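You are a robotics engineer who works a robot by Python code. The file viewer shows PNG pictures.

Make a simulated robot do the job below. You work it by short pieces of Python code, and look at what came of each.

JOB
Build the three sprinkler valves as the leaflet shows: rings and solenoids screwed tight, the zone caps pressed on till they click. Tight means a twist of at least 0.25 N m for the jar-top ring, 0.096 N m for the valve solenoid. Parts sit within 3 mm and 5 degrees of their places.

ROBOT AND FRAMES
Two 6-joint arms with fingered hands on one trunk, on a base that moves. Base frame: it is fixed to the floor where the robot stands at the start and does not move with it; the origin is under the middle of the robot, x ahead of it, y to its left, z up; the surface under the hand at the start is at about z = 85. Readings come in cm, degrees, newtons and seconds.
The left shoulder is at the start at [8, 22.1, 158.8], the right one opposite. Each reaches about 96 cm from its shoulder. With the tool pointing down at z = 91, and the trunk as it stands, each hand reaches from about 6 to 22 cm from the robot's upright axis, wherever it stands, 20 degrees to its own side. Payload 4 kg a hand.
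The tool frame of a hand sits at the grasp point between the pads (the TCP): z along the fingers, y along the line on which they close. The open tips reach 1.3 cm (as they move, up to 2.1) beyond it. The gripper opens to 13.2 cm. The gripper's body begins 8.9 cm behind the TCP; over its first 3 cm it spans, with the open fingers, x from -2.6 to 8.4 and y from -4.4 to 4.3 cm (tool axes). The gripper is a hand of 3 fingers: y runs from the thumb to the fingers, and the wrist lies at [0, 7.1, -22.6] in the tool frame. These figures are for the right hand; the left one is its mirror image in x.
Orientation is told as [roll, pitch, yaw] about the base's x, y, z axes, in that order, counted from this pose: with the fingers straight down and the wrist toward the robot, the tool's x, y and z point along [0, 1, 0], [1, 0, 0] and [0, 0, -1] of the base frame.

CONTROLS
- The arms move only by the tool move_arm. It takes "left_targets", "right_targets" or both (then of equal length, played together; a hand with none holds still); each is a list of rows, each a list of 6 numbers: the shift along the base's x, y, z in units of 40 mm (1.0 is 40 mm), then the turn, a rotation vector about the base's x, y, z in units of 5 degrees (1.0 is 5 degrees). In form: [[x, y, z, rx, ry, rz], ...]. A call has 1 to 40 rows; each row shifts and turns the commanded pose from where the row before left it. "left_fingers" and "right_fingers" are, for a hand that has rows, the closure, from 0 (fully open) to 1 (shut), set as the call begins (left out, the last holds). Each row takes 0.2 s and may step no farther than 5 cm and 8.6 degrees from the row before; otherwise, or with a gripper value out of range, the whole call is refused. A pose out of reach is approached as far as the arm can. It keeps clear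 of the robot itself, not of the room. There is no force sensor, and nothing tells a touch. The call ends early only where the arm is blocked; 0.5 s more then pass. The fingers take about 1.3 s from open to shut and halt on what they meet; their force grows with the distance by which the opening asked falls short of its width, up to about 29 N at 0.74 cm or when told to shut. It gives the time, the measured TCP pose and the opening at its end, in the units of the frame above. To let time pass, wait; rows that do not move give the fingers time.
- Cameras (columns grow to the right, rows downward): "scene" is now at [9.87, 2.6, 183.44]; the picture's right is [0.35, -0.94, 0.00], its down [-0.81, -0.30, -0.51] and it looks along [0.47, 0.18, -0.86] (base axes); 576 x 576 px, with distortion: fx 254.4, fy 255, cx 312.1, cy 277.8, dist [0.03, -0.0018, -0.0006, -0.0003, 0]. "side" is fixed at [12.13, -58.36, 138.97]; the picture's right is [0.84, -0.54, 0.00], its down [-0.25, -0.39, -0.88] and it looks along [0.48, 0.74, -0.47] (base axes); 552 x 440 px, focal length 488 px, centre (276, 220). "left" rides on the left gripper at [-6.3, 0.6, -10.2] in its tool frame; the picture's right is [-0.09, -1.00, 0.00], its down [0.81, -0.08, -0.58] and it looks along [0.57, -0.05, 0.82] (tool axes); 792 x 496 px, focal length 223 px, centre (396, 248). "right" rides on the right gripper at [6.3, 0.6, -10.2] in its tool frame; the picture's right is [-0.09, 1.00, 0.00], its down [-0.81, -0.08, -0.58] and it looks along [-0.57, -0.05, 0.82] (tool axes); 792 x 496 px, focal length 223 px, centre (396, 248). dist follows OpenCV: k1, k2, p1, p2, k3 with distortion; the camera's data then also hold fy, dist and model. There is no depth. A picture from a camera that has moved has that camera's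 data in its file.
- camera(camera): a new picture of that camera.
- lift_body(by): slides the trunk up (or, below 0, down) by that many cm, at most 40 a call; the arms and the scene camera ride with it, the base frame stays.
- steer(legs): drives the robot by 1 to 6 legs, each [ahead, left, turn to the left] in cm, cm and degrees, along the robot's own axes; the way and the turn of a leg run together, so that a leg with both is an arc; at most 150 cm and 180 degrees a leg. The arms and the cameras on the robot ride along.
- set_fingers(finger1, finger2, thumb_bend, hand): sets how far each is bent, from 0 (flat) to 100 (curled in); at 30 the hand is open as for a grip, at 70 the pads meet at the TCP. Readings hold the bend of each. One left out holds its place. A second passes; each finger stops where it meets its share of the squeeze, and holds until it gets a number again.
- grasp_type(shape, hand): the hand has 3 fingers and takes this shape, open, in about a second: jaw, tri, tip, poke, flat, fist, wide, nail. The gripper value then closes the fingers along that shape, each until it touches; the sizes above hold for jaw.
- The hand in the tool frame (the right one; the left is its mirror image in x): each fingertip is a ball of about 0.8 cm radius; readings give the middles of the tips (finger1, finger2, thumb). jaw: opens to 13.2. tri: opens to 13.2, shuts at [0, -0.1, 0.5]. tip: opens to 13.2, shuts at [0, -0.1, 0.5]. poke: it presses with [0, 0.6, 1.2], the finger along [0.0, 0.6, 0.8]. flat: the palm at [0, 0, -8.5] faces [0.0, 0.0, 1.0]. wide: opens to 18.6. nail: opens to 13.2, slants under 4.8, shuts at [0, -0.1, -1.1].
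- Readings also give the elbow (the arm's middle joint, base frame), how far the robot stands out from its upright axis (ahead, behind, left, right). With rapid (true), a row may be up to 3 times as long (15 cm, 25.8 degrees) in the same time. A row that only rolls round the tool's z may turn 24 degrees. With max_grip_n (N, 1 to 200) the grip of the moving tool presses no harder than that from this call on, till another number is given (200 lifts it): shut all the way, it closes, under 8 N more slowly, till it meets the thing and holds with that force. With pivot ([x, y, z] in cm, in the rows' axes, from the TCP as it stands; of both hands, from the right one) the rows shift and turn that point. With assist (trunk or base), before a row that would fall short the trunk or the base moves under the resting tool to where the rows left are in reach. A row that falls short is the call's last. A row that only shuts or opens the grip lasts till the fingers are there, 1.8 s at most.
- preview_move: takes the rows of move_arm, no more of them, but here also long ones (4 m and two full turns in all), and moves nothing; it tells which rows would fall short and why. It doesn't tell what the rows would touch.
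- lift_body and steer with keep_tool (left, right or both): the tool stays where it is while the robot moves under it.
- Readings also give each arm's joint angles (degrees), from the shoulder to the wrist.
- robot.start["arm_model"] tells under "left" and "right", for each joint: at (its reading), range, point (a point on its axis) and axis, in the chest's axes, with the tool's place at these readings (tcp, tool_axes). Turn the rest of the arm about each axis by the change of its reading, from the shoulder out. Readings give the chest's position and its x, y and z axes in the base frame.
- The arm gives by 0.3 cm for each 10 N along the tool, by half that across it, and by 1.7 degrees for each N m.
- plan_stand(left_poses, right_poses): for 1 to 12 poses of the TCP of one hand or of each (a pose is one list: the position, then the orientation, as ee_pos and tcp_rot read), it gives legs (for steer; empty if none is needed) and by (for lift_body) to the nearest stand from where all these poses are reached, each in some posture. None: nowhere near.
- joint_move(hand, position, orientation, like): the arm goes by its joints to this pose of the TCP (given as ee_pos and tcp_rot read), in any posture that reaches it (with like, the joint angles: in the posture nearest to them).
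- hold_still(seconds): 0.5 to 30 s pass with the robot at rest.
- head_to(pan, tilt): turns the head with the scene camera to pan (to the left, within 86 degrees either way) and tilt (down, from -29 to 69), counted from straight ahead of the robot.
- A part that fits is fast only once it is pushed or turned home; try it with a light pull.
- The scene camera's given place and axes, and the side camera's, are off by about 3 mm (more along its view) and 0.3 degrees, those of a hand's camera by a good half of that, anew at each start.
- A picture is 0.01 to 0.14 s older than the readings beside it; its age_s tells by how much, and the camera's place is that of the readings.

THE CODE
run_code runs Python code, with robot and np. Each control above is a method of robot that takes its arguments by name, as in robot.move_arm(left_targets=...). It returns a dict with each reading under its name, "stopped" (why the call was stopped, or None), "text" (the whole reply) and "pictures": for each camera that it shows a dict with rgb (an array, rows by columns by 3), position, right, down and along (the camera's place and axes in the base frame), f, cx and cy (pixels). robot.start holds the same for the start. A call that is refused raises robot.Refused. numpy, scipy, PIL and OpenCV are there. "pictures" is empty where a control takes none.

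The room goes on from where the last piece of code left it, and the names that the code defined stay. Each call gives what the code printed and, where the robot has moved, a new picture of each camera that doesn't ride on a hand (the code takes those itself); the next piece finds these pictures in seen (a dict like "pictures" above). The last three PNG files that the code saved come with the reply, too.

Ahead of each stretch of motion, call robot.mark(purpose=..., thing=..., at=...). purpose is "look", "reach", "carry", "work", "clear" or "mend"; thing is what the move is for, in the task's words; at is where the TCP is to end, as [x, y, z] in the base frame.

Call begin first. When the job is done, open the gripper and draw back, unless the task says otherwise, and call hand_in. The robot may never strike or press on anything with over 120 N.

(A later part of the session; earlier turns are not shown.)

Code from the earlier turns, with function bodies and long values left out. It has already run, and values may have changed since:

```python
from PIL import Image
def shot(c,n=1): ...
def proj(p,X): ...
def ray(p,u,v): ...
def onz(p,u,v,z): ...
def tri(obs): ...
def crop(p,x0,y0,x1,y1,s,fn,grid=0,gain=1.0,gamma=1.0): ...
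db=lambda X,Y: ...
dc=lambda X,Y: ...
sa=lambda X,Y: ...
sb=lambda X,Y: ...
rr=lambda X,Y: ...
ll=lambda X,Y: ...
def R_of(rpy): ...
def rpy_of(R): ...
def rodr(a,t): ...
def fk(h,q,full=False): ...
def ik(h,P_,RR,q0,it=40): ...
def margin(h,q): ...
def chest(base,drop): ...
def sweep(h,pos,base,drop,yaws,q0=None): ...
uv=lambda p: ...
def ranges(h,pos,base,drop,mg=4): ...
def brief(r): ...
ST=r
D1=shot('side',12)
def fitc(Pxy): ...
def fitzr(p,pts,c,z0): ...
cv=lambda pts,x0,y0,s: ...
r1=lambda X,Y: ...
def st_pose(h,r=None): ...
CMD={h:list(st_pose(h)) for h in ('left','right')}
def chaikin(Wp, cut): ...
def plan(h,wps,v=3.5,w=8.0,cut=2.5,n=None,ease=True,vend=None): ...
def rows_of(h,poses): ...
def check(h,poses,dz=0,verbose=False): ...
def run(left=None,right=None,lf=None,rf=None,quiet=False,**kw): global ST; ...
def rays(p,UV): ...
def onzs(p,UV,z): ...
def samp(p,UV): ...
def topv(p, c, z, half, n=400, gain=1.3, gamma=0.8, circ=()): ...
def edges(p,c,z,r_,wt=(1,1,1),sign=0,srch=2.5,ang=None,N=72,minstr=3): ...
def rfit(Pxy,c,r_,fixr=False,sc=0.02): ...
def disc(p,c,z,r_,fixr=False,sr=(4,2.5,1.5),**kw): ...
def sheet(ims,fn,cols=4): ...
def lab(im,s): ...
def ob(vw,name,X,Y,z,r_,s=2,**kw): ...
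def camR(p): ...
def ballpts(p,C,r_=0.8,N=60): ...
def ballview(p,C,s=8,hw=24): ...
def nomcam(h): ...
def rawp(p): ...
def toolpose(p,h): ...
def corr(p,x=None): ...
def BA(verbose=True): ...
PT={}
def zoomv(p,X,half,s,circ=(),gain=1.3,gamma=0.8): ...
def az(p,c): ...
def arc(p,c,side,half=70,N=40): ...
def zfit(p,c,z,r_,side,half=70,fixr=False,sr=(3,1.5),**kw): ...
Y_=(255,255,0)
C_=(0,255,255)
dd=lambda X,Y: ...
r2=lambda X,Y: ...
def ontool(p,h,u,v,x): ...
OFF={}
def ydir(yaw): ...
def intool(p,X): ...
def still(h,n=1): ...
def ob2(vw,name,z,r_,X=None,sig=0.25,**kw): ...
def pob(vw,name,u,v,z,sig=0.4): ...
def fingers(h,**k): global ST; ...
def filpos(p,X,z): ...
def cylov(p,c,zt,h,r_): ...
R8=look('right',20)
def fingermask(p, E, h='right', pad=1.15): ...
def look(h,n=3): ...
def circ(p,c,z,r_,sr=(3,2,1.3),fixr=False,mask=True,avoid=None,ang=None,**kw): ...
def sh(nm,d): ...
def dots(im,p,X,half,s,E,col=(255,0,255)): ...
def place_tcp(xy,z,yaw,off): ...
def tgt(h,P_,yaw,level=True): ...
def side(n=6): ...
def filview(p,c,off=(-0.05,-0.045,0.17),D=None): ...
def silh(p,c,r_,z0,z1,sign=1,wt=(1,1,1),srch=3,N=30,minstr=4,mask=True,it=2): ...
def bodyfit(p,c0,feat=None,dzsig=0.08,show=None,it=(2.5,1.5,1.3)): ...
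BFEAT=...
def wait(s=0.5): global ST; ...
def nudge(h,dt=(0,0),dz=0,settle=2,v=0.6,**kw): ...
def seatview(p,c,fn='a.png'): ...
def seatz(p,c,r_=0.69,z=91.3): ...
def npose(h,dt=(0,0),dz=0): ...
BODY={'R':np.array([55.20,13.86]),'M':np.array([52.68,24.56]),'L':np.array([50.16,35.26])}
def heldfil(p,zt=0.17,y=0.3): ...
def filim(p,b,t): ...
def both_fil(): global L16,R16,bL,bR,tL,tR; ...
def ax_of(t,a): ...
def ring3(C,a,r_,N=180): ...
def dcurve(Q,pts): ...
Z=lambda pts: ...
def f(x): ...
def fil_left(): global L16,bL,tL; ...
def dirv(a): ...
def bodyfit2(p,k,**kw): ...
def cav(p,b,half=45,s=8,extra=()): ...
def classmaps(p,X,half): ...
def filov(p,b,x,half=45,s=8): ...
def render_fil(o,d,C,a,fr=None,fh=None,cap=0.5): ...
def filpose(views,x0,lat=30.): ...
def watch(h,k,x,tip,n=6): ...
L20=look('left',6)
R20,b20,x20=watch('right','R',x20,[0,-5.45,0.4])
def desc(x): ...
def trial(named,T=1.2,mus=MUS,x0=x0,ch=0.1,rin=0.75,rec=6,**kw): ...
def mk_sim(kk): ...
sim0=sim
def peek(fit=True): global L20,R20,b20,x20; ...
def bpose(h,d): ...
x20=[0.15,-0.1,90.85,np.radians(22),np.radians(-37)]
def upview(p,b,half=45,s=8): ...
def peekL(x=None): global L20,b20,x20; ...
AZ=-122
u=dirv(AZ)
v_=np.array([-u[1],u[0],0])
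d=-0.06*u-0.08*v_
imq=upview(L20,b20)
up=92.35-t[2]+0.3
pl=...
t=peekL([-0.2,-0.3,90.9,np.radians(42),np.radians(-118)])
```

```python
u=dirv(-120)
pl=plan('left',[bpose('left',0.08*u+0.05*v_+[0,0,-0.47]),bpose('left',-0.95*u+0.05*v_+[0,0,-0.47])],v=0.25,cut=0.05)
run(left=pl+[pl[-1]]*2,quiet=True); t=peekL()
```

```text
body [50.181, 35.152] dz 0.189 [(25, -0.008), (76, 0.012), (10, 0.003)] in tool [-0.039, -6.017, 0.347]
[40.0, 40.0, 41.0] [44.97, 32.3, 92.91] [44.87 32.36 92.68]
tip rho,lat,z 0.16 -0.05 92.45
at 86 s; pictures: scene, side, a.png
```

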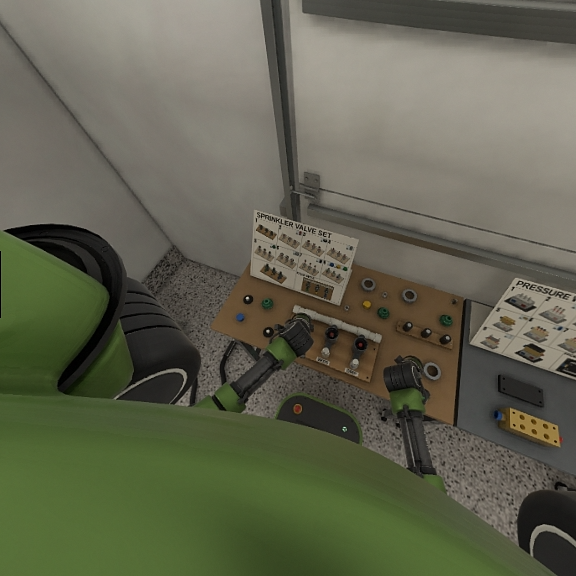

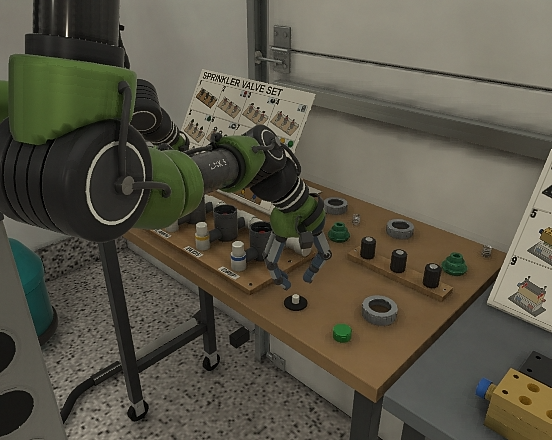

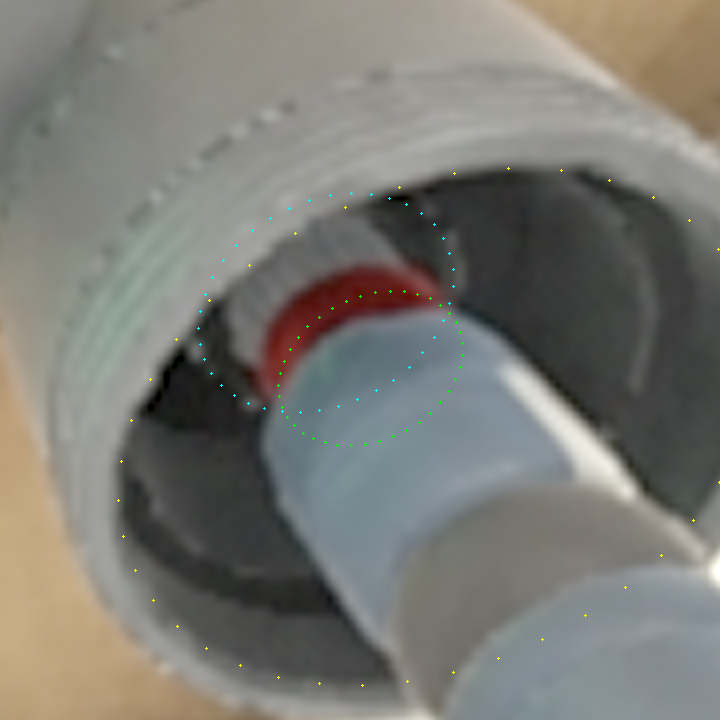

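```python
def diafit(p,c,z0=85.0,verbose=True):
    # disc: far edge at its top, near edge at its bottom; returns centre
    c=np.array(c[:2],float)
    for s_ in (5,2.5,1.5):
        Es=[edges(p,c,z0+0.25,2.115,srch=s_,ang=arc(p,c,'far',85,50),sign=1),edges(p,c,z0+0.03,2.115,srch=s_,ang=arc(p,c,'near',85,50),sign=1)]
        Es=[E[fingermask(p,E)] if 'tipsnow' in p and len(E) else E for E in Es]
        Q=np.vstack([onzs(p,E,z) for E,z in zip(Es,(z0+0.25,z0+0.03)) if len(E)]); c,r_,e=rfit(Q,c,2.115,sc=0.03)
    if verbose: print('dia',c.round(3).tolist(),'r',round(r_,3),[len(E) for E in Es],round(float(np.median(np.abs(e))),3),'in tool',intool(p,[*c,z0+1.6]).round(3).tolist() if 'Rt' in p else '')
    return c,r_
R22=look('right',4); cD_,_=diafit(R22,PT['diaR'])
cD=corr(D1); c1=onz(cD,*db(425,348)[1:],86.6); print(c1, onz(R8,896/2,628/2,86.6))
yL=-125; gL=np.array([*c1[:2],86.69])-0.25*ydir(yL); q0=CMD['left'][0]
pl=plan('left',[(q0[0],q0[1],96.5,-150),tgt('left',gL+[0,-1,9],yL-3),tgt('left',gL+[0,0,4],yL)],v=3,cut=2.5)
gR=np.array([*cD_,86.69])-0.25*ydir(160)
pr=plan('right',[tgt('right',gR,160)],v=1.2)
print(check('left',pl),len(pl),len(pr))
robot.mark(purpose='reach',thing='diaphragms',at=gR.tolist())
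# the left fingers close only once they are over the rim
run(pl[:3],pr[:3],quiet=True) if False else None
run(pl,pr,quiet=True,max_grip_n=2) if False else None
run(left=pl[:2],quiet=True) if False else None
a_=plan('left',[(q0[0],q0[1],95.5,-151)],v=2); run(left=a_,quiet=True)
pl=plan('left',[tgt('left',gL+[0,-1,10],yL-5),tgt('left',gL+[0,0,4],yL)],v=2.6,cut=2.5)
run(pl,pr,lf=0.82,quiet=True)
L22=look('left',4); R22=look('right',4); c1,_=diafit(L22,c1); cD_,_=diafit(R22,cD_); print(ST['left_bend'],ST['right_bend'])
sheet([zoomv(R22,R22['tcp'],60,6,[(cD_,85.25,2.115,Y_),(cD_,86.6,0.6,C_)]),zoomv(L22,L22['tcp']-[0,0,3],60,6,[(c1,85.25,2.115,Y_),(c1,86.6,0.6,C_)])],'a.png',2)
```

```text
dia [52.846, -1.713] r 2.103 [37, 48] 0.006 in tool [0.059, 0.054, 4.056]
[41.3  46.63 86.6 ] [41.58 45.59 86.6 ]
((np.float64(30.4), 5, array([   6.,  -27.,  113.,  -23.,  -53., -142.])), array([  11.,  -24.,  103.,  -26.,  -46., -137.])) 9 5
dia [41.38, 46.344] r 2.128 [33, 46] 0.005 in tool [0.142, 0.471, 3.914]
dia [52.854, -1.629] r 2.114 [22, 32] 0.007 in tool [-0.119, 0.314, 0.163]
[63.0, 63.0, 63.0] [63.0, 63.0, 63.0]
at 91 s; pictures: scene, side, a.png
```

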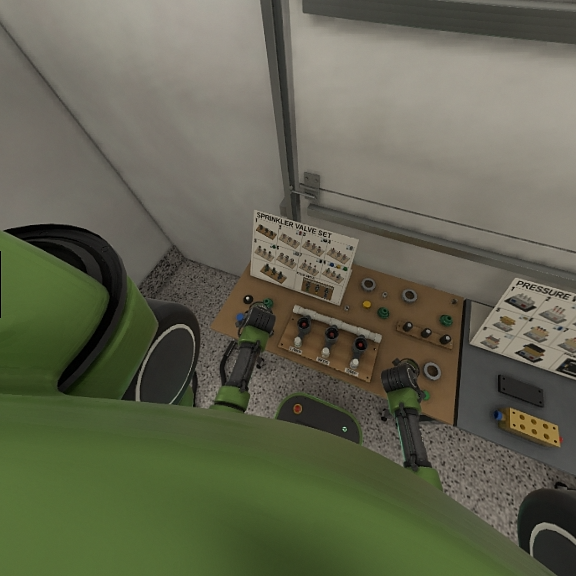

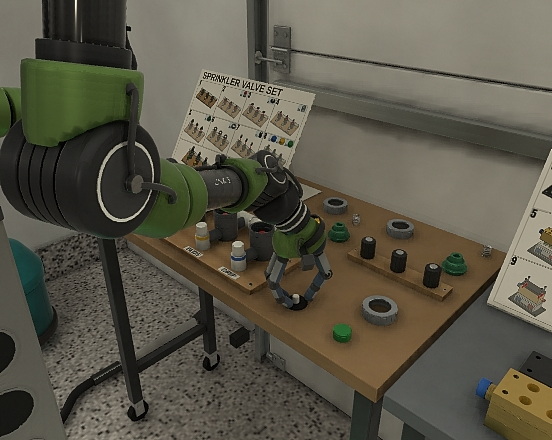

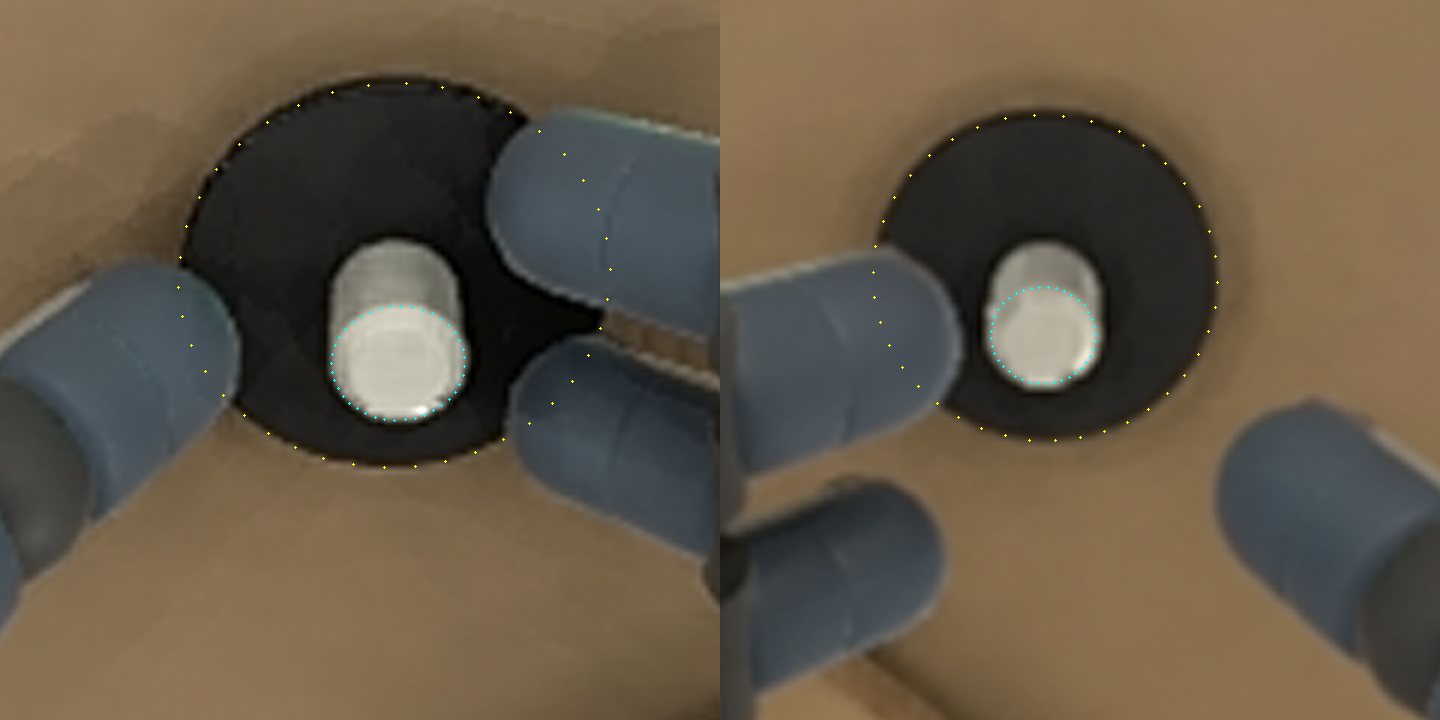

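```python
pl=plan('left',[npose('left',(0.08,0.22),-3.66)],v=1.3); pr=plan('right',[npose('right',(-0.1,0.05),-0.03)],n=1)
run(pl,pr,quiet=True)
run(still('left'),still('right'),lf=1,rf=1,max_grip_n=2)
print(ST['left_bend'],ST['left_fingertips'],ST['right_bend'],ST['right_fingertips'])
L22=look('left',4); R22=look('right',4); c1,_=diafit(L22,c1,85.08); cD_,_=diafit(R22,cD_)
sheet([zoomv(R22,R22['tcp'],60,6,[(cD_,85.25,2.115,Y_),(cD_,86.6,0.6,C_)]),zoomv(L22,L22['tcp'],60,6,[(c1,85.33,2.115,Y_),(c1,86.68,0.6,C_)])],'a.png',2)
```

```text
t=94.0 left at [41.38 46.67 86.88] rot [0.1, 0.0, -125.1] err [ 0.04 -0.05  0.23] [ 0.   -0.03 -0.1 ] w=0.94 q=[10.4, -22.5, 0.0, 96.3, -29.5, -42.0, -132.4] chest z 158.71
t=94.0 right at [52.82 -1.7  86.82] rot [0.0, -0.1, 160.0] err [-0.48 -0.08  0.31] [ 0.09  0.42 -0.  ] w=0.95 q=[-18.7, -22.5, 0.0, 96.3, -38.9, -53.8, -109.8] chest z 158.71
[69.0, 70.0, 64.0] [[-1.22, 0.99, 0.56], [1.19, 0.68, 0.61], [0.02, -1.93, 0.37]] [68.0, 70.0, 65.0] [[1.23, 1.19, 0.68], [-1.16, 0.77, 0.61], [-0.02, -1.79, 0.41]]
dia [41.191, 46.622] r 2.097 [9, 32] 0.005 in tool [-0.054, 0.114, 0.167]
dia [52.812, -1.501] r 2.109 [11, 30] 0.005 in tool [-0.041, 0.122, 0.22]
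at 94 s; pictures: scene, side, a.png
```

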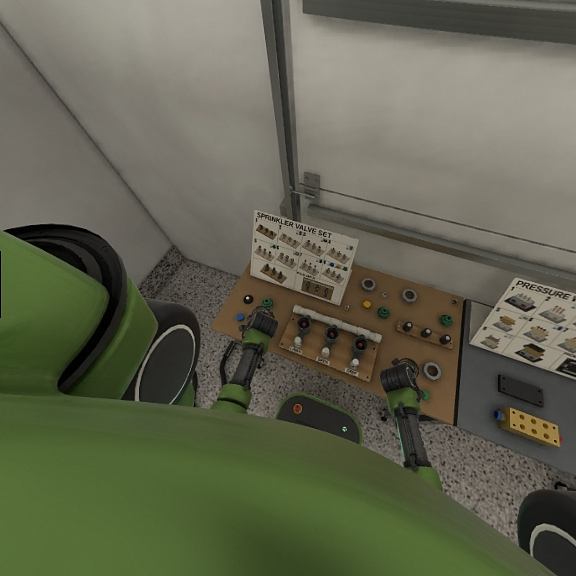

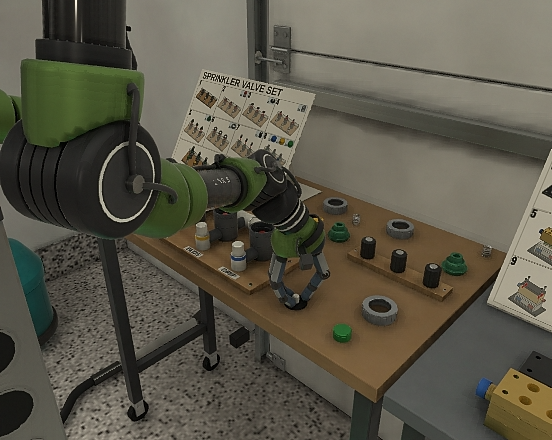

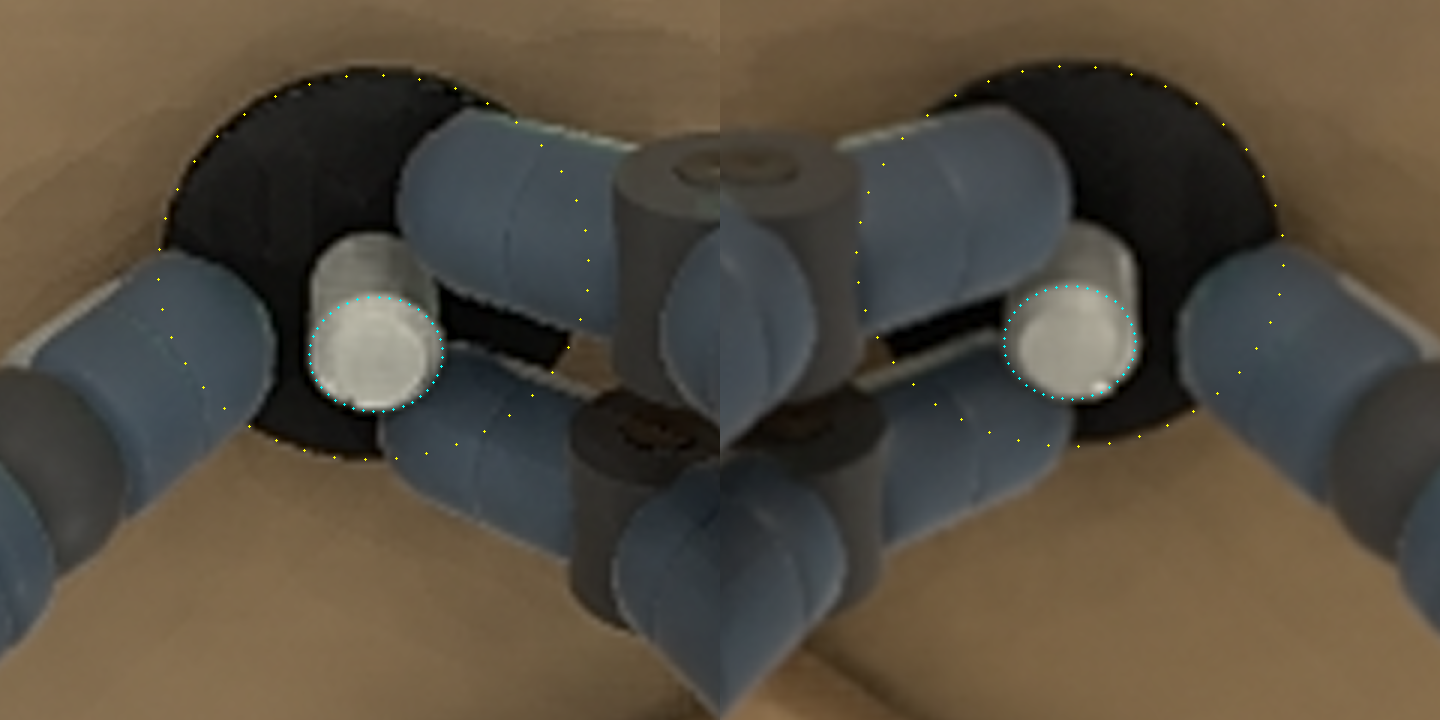

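```python
pl=plan('left',[npose('left',(0,0),0.16)],n=1); pr=plan('right',[npose('right',(0,0),0.14)],n=1)
run(pl*5,pr)
print(ST['left_bend'],ST['left_fingertips'],ST['right_bend'],ST['right_fingertips'])
L22=look('left',4); R22=look('right',4); c1,_=diafit(L22,c1,85.08); cD_,_=diafit(R22,cD_); D22=side()
sheet([zoomv(R22,R22['tcp'],50,6,[(cD_,85.25,2.115,Y_),(cD_,86.6,0.6,C_)]),zoomv(L22,L22['tcp'],50,6,[(c1,85.33,2.115,Y_),(c1,86.68,0.6,C_)]),zoomv(D22,R22['tcp'],25,12)],'a.png',3)
```

```text
t=95.5 left at [41.42 46.81 87.03] rot [0.1, 0.0, -125.1] err [0.08 0.09 0.22] [ 0.   -0.03 -0.1 ] w=0.59 q=[10.5, -22.6, 0.0, 96.5, -29.4, -42.0, -132.6] chest z 158.75
t=95.5 right at [52.93 -1.63 86.89] rot [0.0, 0.0, 160.1] err [-0.37 -0.01  0.24] [0.05 0.33 0.1 ] w=0.65 q=[-18.8, -22.6, 0.0, 96.3, -39.1, -53.6, -109.6] chest z 158.75
[71.0, 71.0, 65.0] [[-1.15, 0.74, 0.47], [1.11, 0.39, 0.52], [-0.09, -1.64, 0.37]] [70.0, 71.0, 65.0] [[1.27, 0.76, 0.48], [-1.17, 0.53, 0.46], [0.0, -1.59, 0.43]]
dia [41.564, 46.763] r 2.153 [5, 37] 0.008 in tool [-0.01, -0.122, 0.405]
dia [53.053, -1.67] r 2.104 [7, 33] 0.006 in tool [0.051, -0.087, 0.152]
at 96 s; pictures: scene, side, a.png
```

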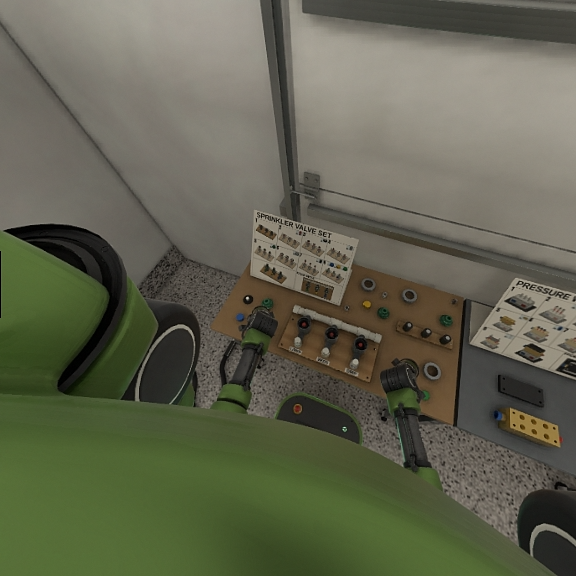

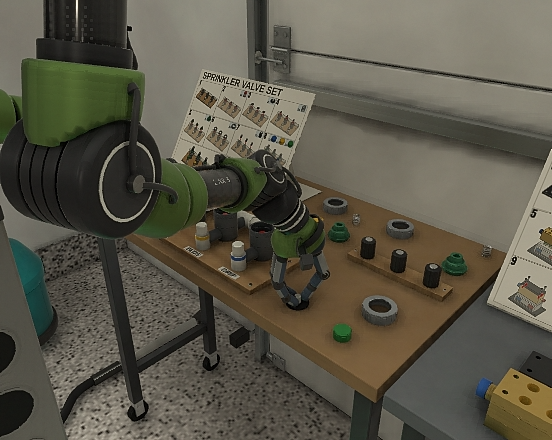

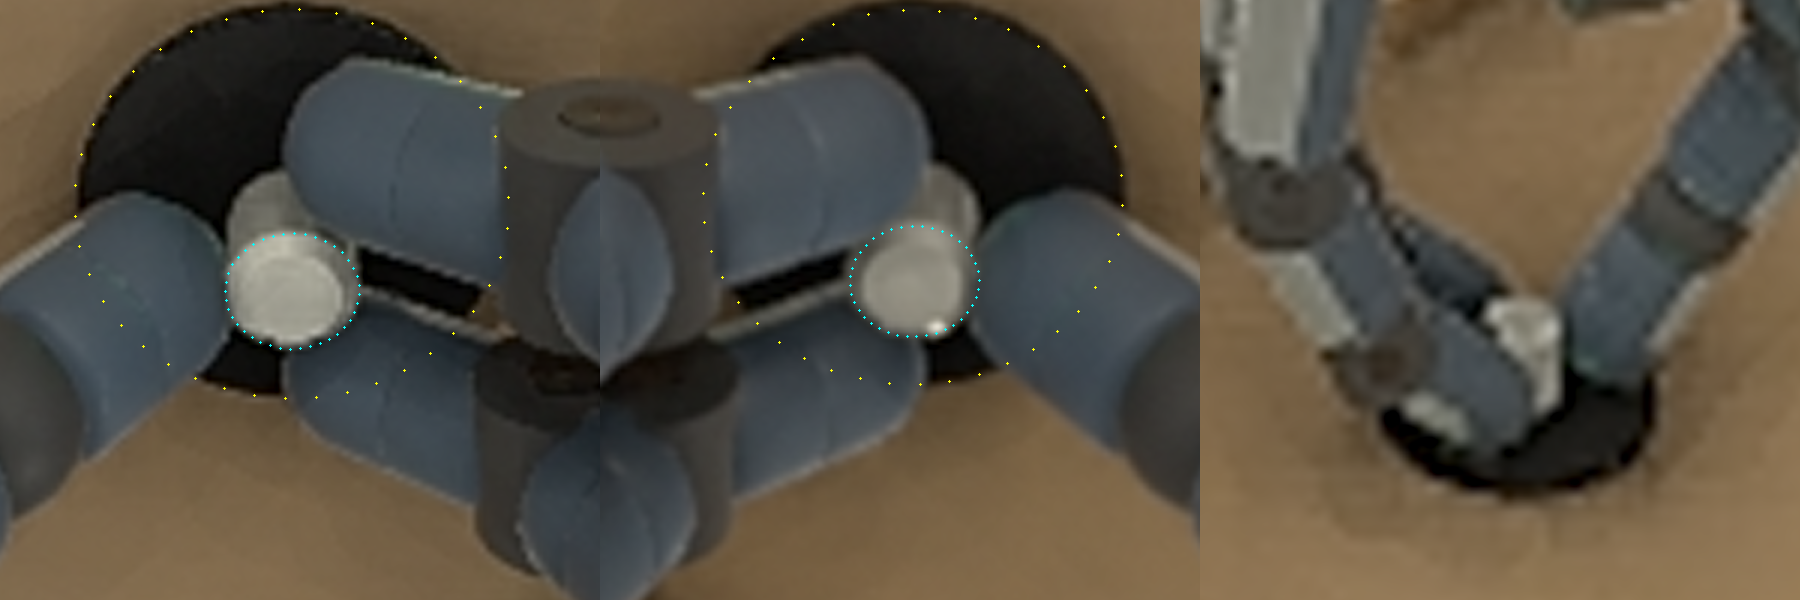

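```python
yR,yL=190,-151.5
OFF['right']=np.array([-0.2,-0.02,0.17]); OFF['left']=np.array([0.02,-0.05,0.2])
gR=place_tcp(BODY['R'],96.2,yR,(0,-0.12)); gL=place_tcp(BODY['L'],96.3,yL,(0,-0.15))
p0=CMD['right'][0]; q0=CMD['left'][0]
pl=plan('left',[(q0[0],q0[1],98,-130),tgt('left',gL+[0,0,2.3],yL),tgt('left',gL,yL)],v=2.6,cut=3.5)
pr=plan('right',[(p0[0],p0[1],98,165),tgt('right',gR+[0,0,2.3],yR),tgt('right',gR,yR)],v=2.6,cut=3.5,n=len(pl))
print(check('left',pl),check('right',pr),len(pl))
robot.mark(purpose='carry',thing='diaphragms',at=gR.tolist())
run(pl,pr,quiet=True)
def helddia(p,zt,y=-0.1):
    X=p['tcp']+p['Rt']@[0,y,zt]
    d=disc(p,X,X[2],0.6,fixr=True,sign=-1,sr=(3,2,1.2),ang=arc(p,X,'far',100,60)); ts=intool(p,[*d['c'],X[2]])
    zb=X[2]-1.57; c=X[:2]
    for s_ in (4,2,1.3):
        E=edges(p,c,zb,2.115,srch=s_,ang=arc(p,c,'near',100,80),sign=1,minstr=1.5); E=E[fingermask(p,E,pad=1.05)]
        c,r_,e=rfit(onzs(p,E,zb),c,2.115,fixr=True,sc=0.03)
    td=intool(p,[*c,zb]); print('stem',ts.round(3).tolist(),'disc',td.round(3).tolist(),len(E),round(float(np.median(np.abs(e))),3)); return ts,td,E
def diaim(p,b,ts,td,E=None):
    c=b['c']; X=np.array([*c,92.8]); f1=p['tcp']+p['Rt']@ts; f2=p['tcp']+p['Rt']@td
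    im=dots(zoomv(p,X,65,6,[(c,92.5+b['dz'],2.17,Y_),(f1,f1[2],0.6,C_),(f2,f2[2],2.115,(0,255,0))],gain=2,gamma=0.6),p,X,65,6,b['E'])
    return im if E is None else dots(im,p,X,65,6,E,(255,128,0))
BFEAT_D=[BFEAT[0],(92.5,2.17,'near',70,dict(sign=1,minstr=3))]
R23=look('right',6);L23=look('left',6)
sR,dR,ER=helddia(R23,0.25); sL,dL,EL=helddia(L23,0.3); bR=bodyfit2(R23,'R',feat=BFEAT_D); bL=bodyfit2(L23,'L',feat=BFEAT_D)
sheet([diaim(R23,bR,sR,dR,ER),diaim(L23,bL,sL,dL,EL)],'a.png',2)
```

```text
((np.float64(23.4), 4, array([  10.,  -26.,  117.,  -20.,  -55., -149.])), array([ -14.,  -19.,  109.,  -22.,  -56., -144.])) ((np.float64(30.8), 4, array([ -20.,  -25.,  116.,  -31.,  -65., -127.])), array([ -36.,  -11.,  103.,  -28.,  -62., -133.])) 12
stem [0.094, -0.048, 0.25] disc [-0.032, -0.072, 1.82] 40 0.018
stem [-0.098, -0.156, 0.3] disc [0.035, -0.181, 1.87] 44 0.017
body [55.165, 13.804] dz -0.006 [(44, -0.003), (48, 0.002)] in tool [-0.035, -0.104, 3.632]
body [50.213, 35.23] dz -0.012 [(42, -0.005), (49, 0.013)] in tool [0.139, 0.124, 3.682]
at 98 s; pictures: scene, side, a.png
```

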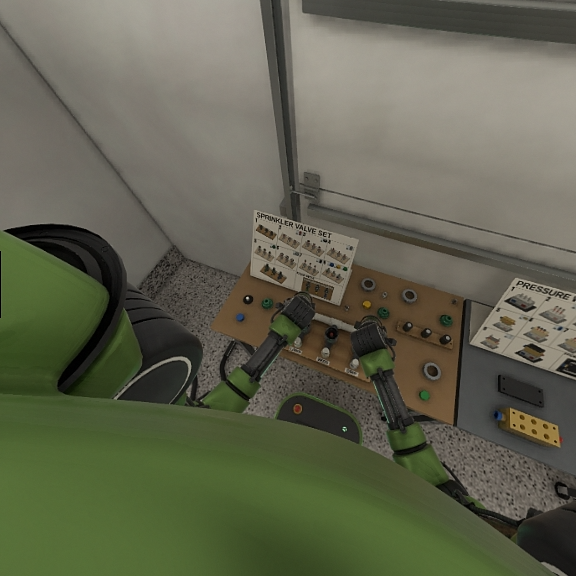

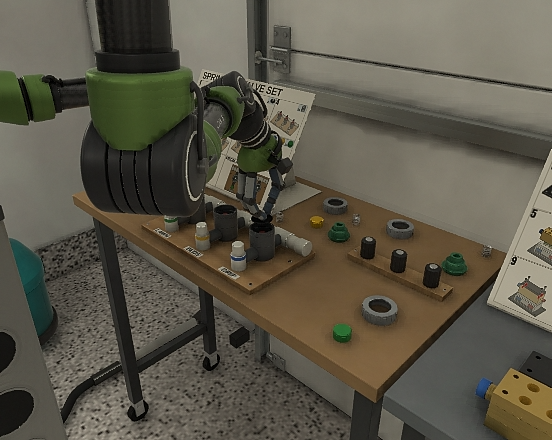

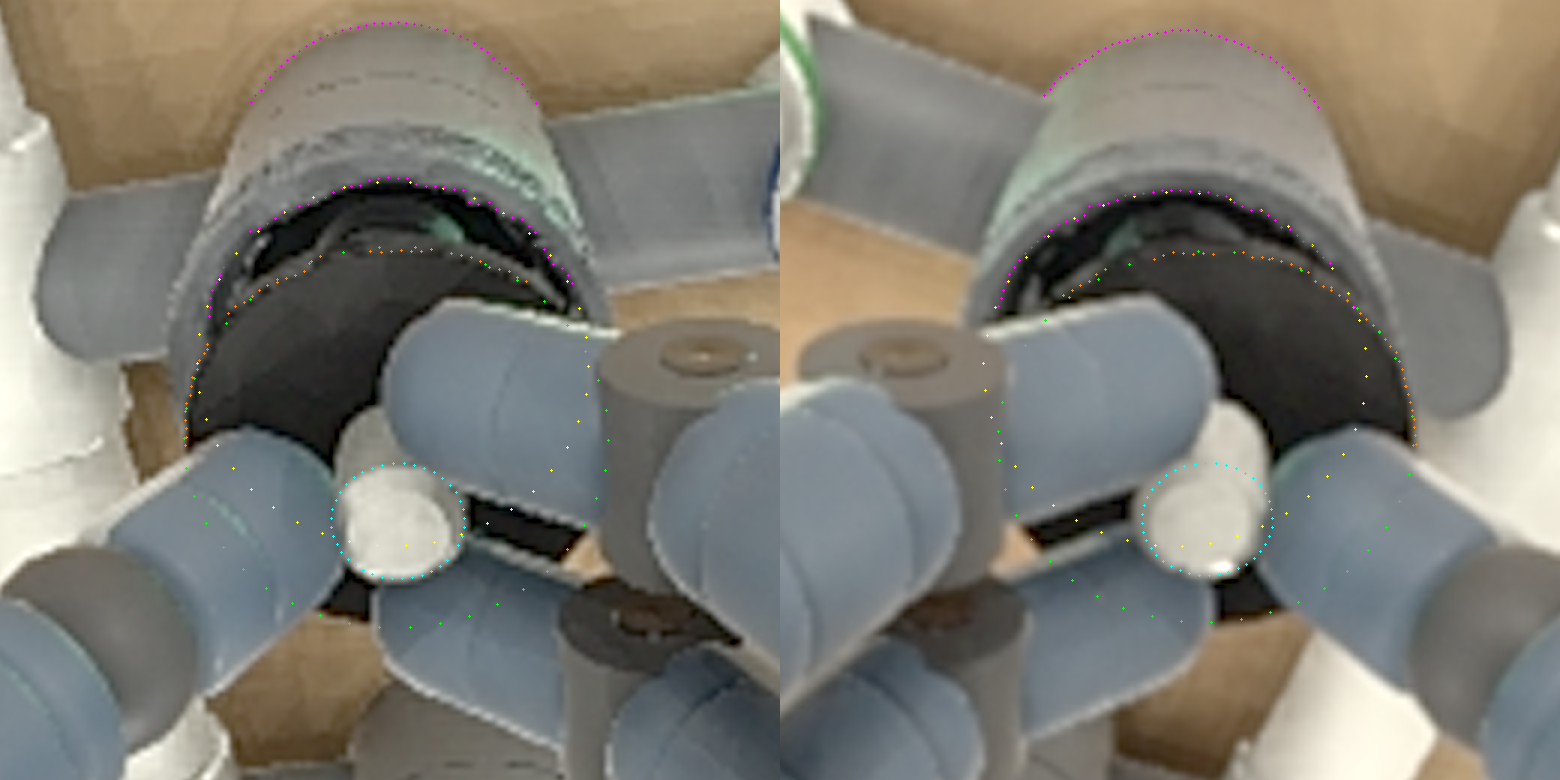

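```python
pl=plan('left',[npose('left',(0.14,0.30),-1.3)],n=3); pr=plan('right',[npose('right',(-0.02,-0.03),-1.25)],n=3)
run(pl+[pl[-1]]*2,pr,quiet=True)
BFEAT_E=[BFEAT[0],(92.5,2.17,'near',45,dict(sign=1,minstr=3))]
def dia_check(hs=('right','left'),ks=('R','L'),feat=None):
    out=[];ims=[]
    for h,k in zip(hs,ks):
        p=look(h,6); s_,d_,E=helddia(p,0.33); b=bodyfit2(p,k,feat=feat or [BFEAT[0]],dzsig=0.01); ims.append(diaim(p,b,s_,d_,E)); out.append((p,b,s_,d_))
    sheet(ims,'a.png',len(ims)); return out
o=dia_check(feat=BFEAT_E)
```

```text
stem [0.049, -0.11, 0.33] disc [0.227, -0.039, 1.9] 43 0.016
body [55.217, 13.843] dz -0.001 [(44, -0.022), (34, 0.035)] in tool [0.016, -0.153, 2.392]
stem [-0.079, -0.106, 0.33] disc [-0.088, -0.324, 1.9] 30 0.017
body [50.157, 35.132] dz -0.001 [(41, -0.014), (36, 0.018)] in tool [-0.002, -0.186, 2.551]
at 100 s; pictures: scene, side, a.png
```

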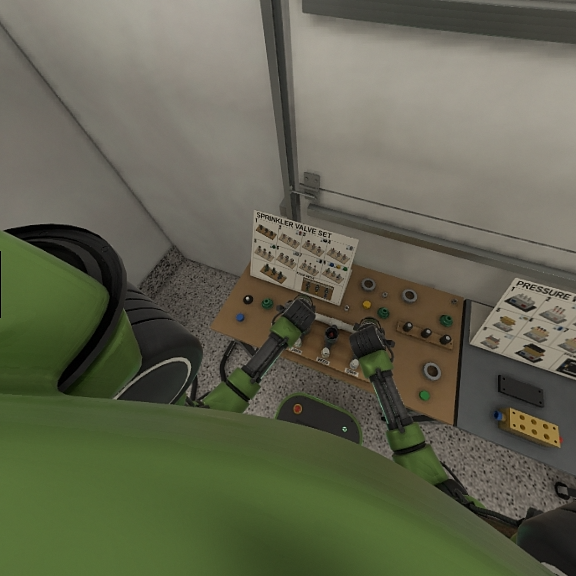

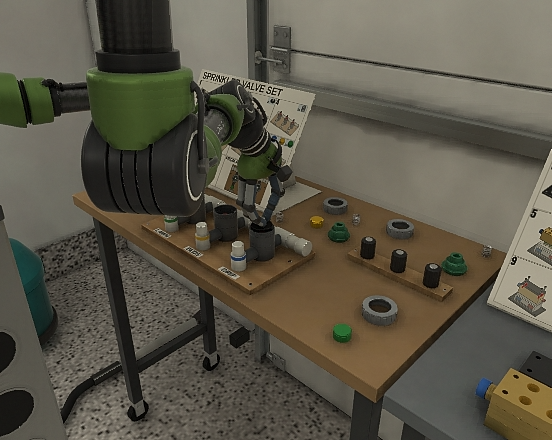

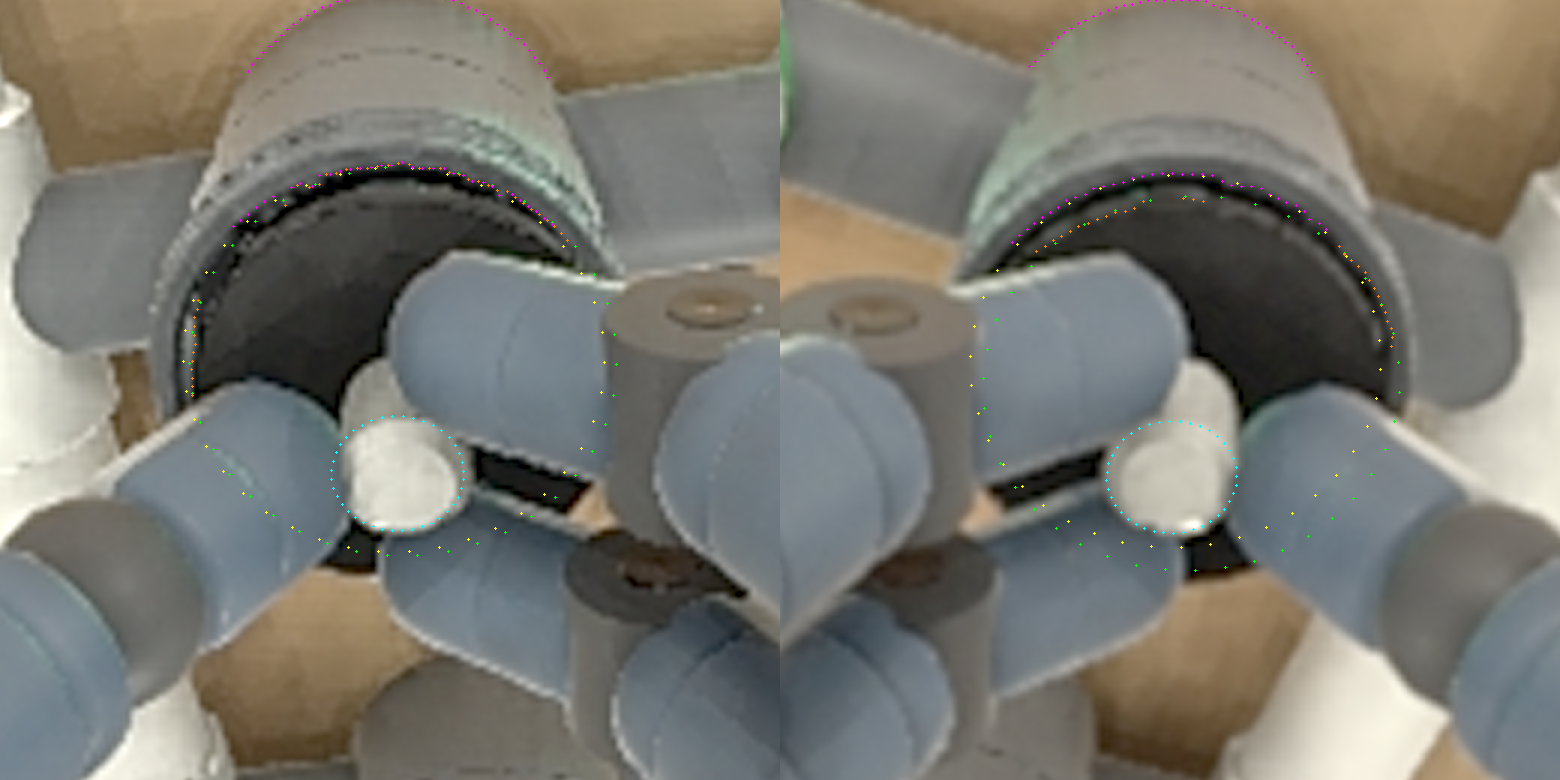

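```python
o=dia_check()
for h in ('left','right'): print(ST[h+'_ee_pos'],ST[h+'_tcp_rot'],ST[h+'_fingertips'],ST[h+'_bend'])
s=side(3); Image.fromarray(s['rgb']).save('b.png')
Image.fromarray(np.vstack([o[0][0]['rgb'],o[1][0]['rgb']])).save('c.png')
```

```text
stem [0.049, -0.11, 0.33] disc [0.227, -0.039, 1.9] 43 0.015
body [55.215, 13.869] dz 0.0 [(44, 0.0)] in tool [-0.01, -0.155, 2.39]
stem [-0.08, -0.106, 0.33] disc [-0.294, -0.181, 1.901] 53 0.018
body [50.17, 35.122] dz 0.0 [(41, 0.001)] in tool [0.013, -0.192, 2.55]
[49.99, 35.0, 94.86] [-0.3, 0.1, -151.8] [[-1.15, 0.74, 0.47], [1.11, 0.39, 0.52], [-0.09, -1.64, 0.37]] [71.0, 71.0, 65.0]
[55.08, 13.69, 94.83] [0.1, 0.2, -170.1] [[1.27, 0.76, 0.48], [-1.27, 0.31, 0.46], [0.0, -1.51, 0.43]] [71.0, 72.0, 66.0]
at 100 s; pictures: a.png, b.png, c.png
```

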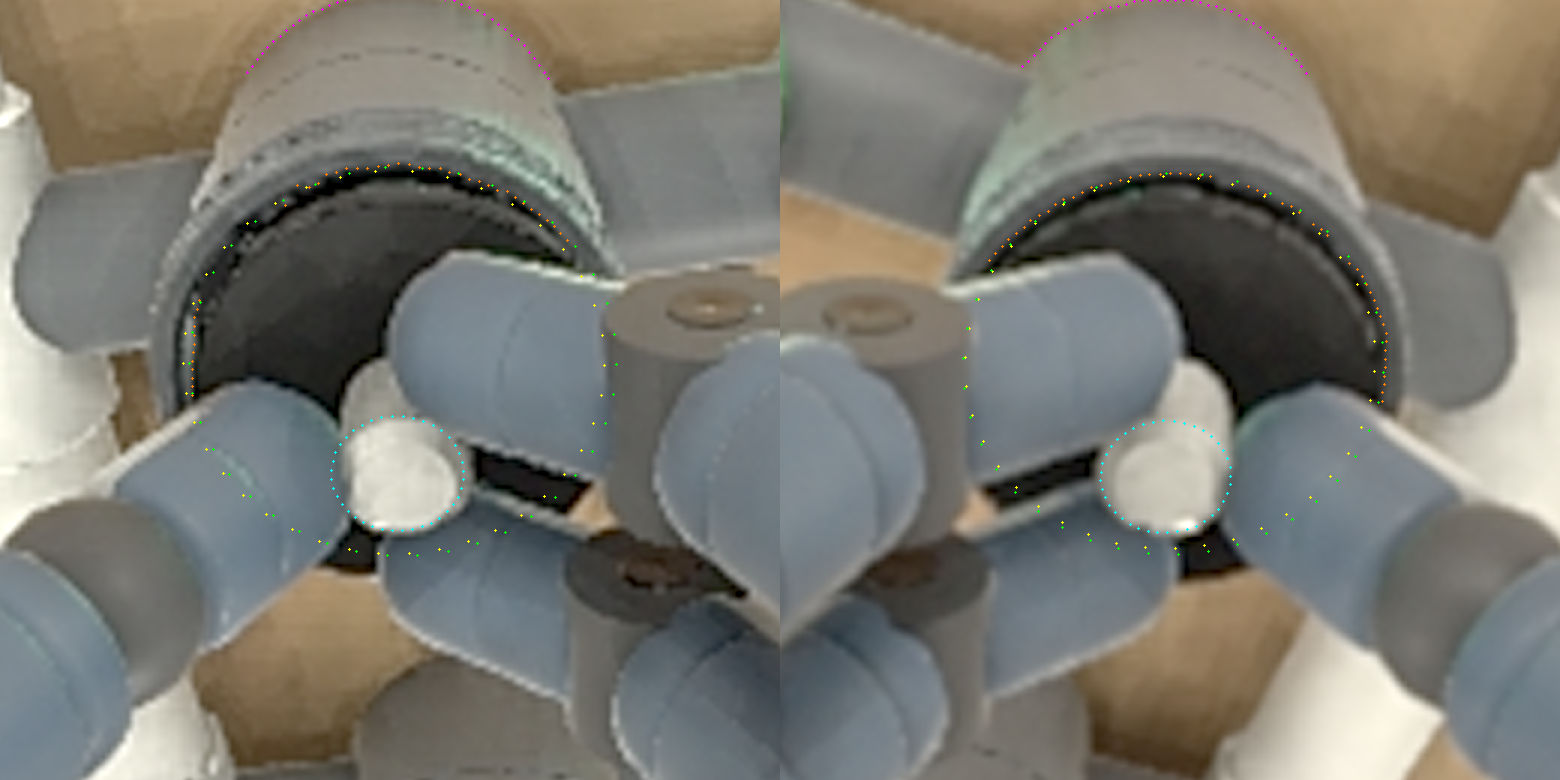

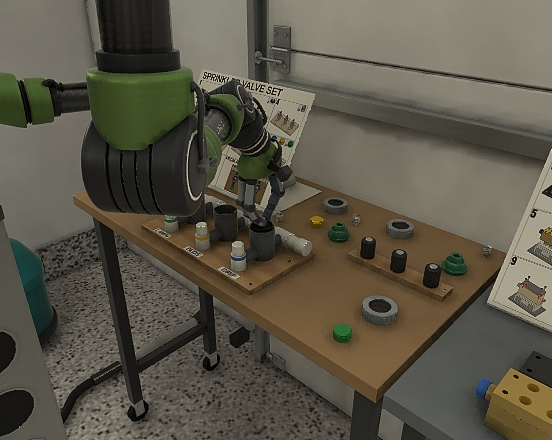

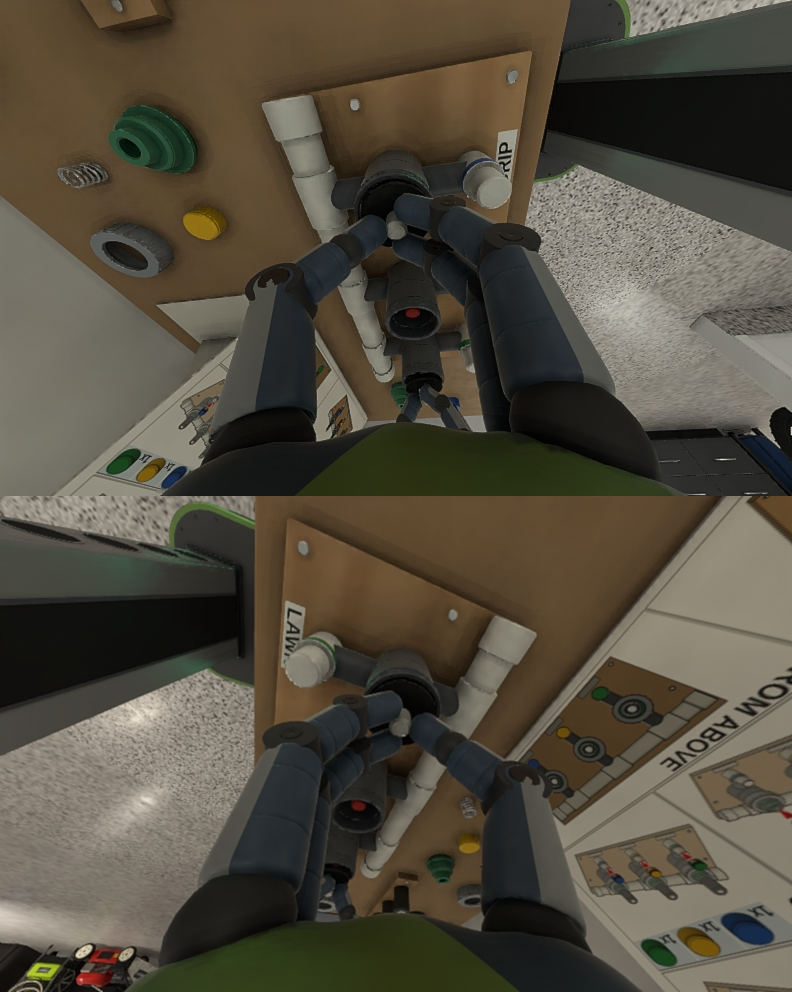

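```python
robot.mark(purpose='carry',thing='diaphragms into left and right valve bodies',at=[55.1,13.7,93.7])
pr=plan('right',[npose('right',(0,-0.05),-1.12)],v=0.4); pl=plan('left',[npose('left',(0,0),-1.27)],v=0.4,n=len(pr))
run(left=pl+[pl[-1]]*2,right=pr+[pr[-1]]*2)
o=dia_check()
for h in ('left','right'): print(ST[h+'_ee_pos'],ST[h+'_tcp_rot'],ST[h+'_fingertips'],ST[h+'_bend'])
```

```text
t=101.1 left at [50.12 35.06 93.65] rot [-0.3, 0.1, -151.8] err [0.31 0.09 0.12] [ 0.3  0.1 -0.3] w=0.58 q=[-15.4, -18.9, 0.0, 105.6, -23.9, -53.3, -141.3] chest z 158.68
t=101.1 right at [55.07 13.85 93.8 ] rot [0.0, 0.2, -170.1] err [-0.29 -0.04  0.14] [ 0.13  0.17 -0.1 ] w=0.41 q=[-36.4, -11.8, 0.0, 100.2, -29.0, -58.9, -131.3] chest z 158.68
stem [0.02, -0.196, 0.33] disc [0.038, -0.057, 1.9] 39 0.019
body [55.228, 13.824] dz 0.0 [(44, 0.001)] in tool [0.074, -0.042, 1.39]
stem [-0.158, -0.156, 0.33] disc [-0.042, -0.023, 1.9] 33 0.017
body [50.211, 35.123] dz 0.0 [(41, 0.0)] in tool [-0.037, -0.225, 1.184]
[50.12, 35.06, 93.65] [-0.3, 0.1, -151.8] [[-1.1, 0.61, 0.52], [1.11, 0.39, 0.52], [-0.01, -1.63, 0.39]] [71.0, 72.0, 65.0]
[55.07, 13.85, 93.8] [0.0, 0.2, -170.1] [[1.2, 0.57, 0.34], [-1.27, 0.31, 0.46], [0.01, -1.59, 0.43]] [71.0, 72.0, 67.0]
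at 101 s; pictures: scene, side, a.png
```

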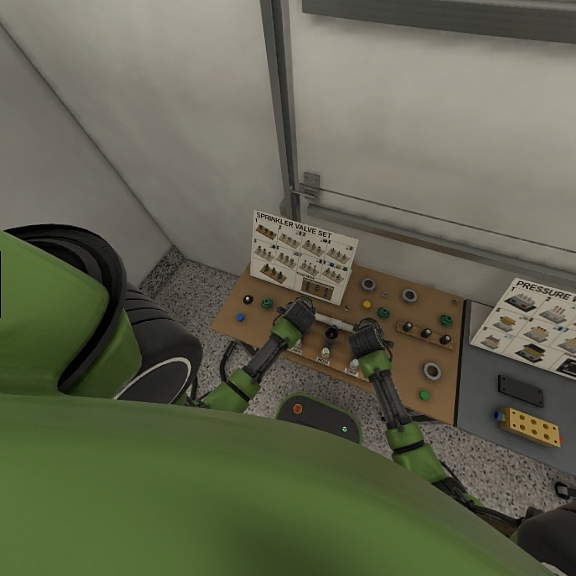

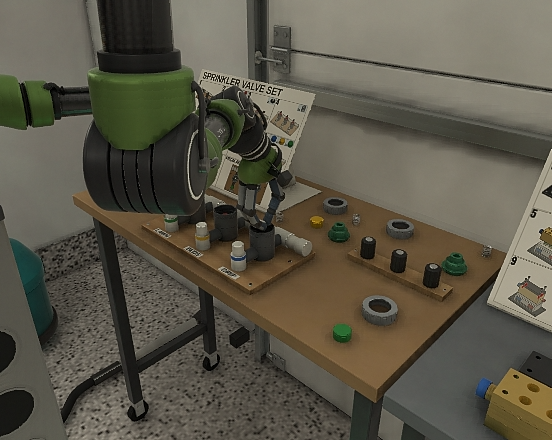

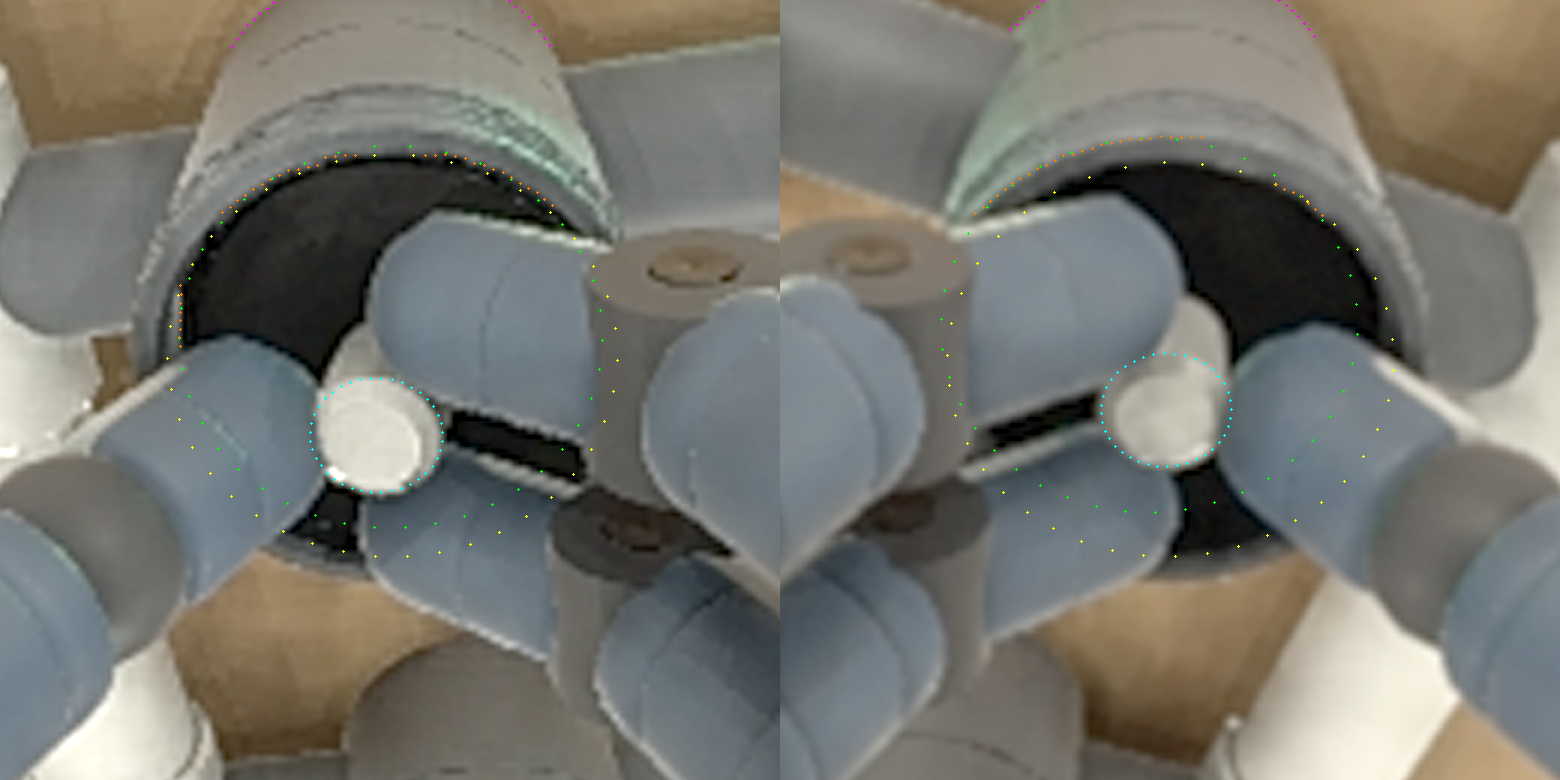

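```python
robot.mark(purpose='clear',thing='diaphragms in left and right valve bodies',at=[55.1,13.8,93.8])
fingers('right',finger1=68,finger2=68); fingers('left',finger1=68,finger2=68)
o=dia_check()
```

```text
t=102.0 right bend [71.0, 72.0, 67.0] tips [[1.22, 0.72, 0.44], [-1.18, 0.38, 0.5], [0.02, -1.57, 0.48]] w=1.11 stopped=None
t=104.0 left bend [69.0, 69.0, 65.0] tips [[-1.2, 1.02, 0.45], [1.26, 0.81, 0.57], [-0.01, -1.63, 0.39]] w=1.35 stopped=None
stem [0.032, -0.209, 0.33] disc [0.021, -0.055, 1.9] 40 0.016
body [55.22, 13.823] dz -0.0 [(44, 0.0)] in tool [0.077, -0.03, 1.357]
stem [-0.138, -0.094, 0.33] disc [-0.105, -0.083, 1.9] 39 0.02
body [50.216, 35.164] dz 0.0 [(41, 0.0)] in tool [-0.042, -0.22, 1.28]
at 104 s; pictures: scene, side, a.png
```

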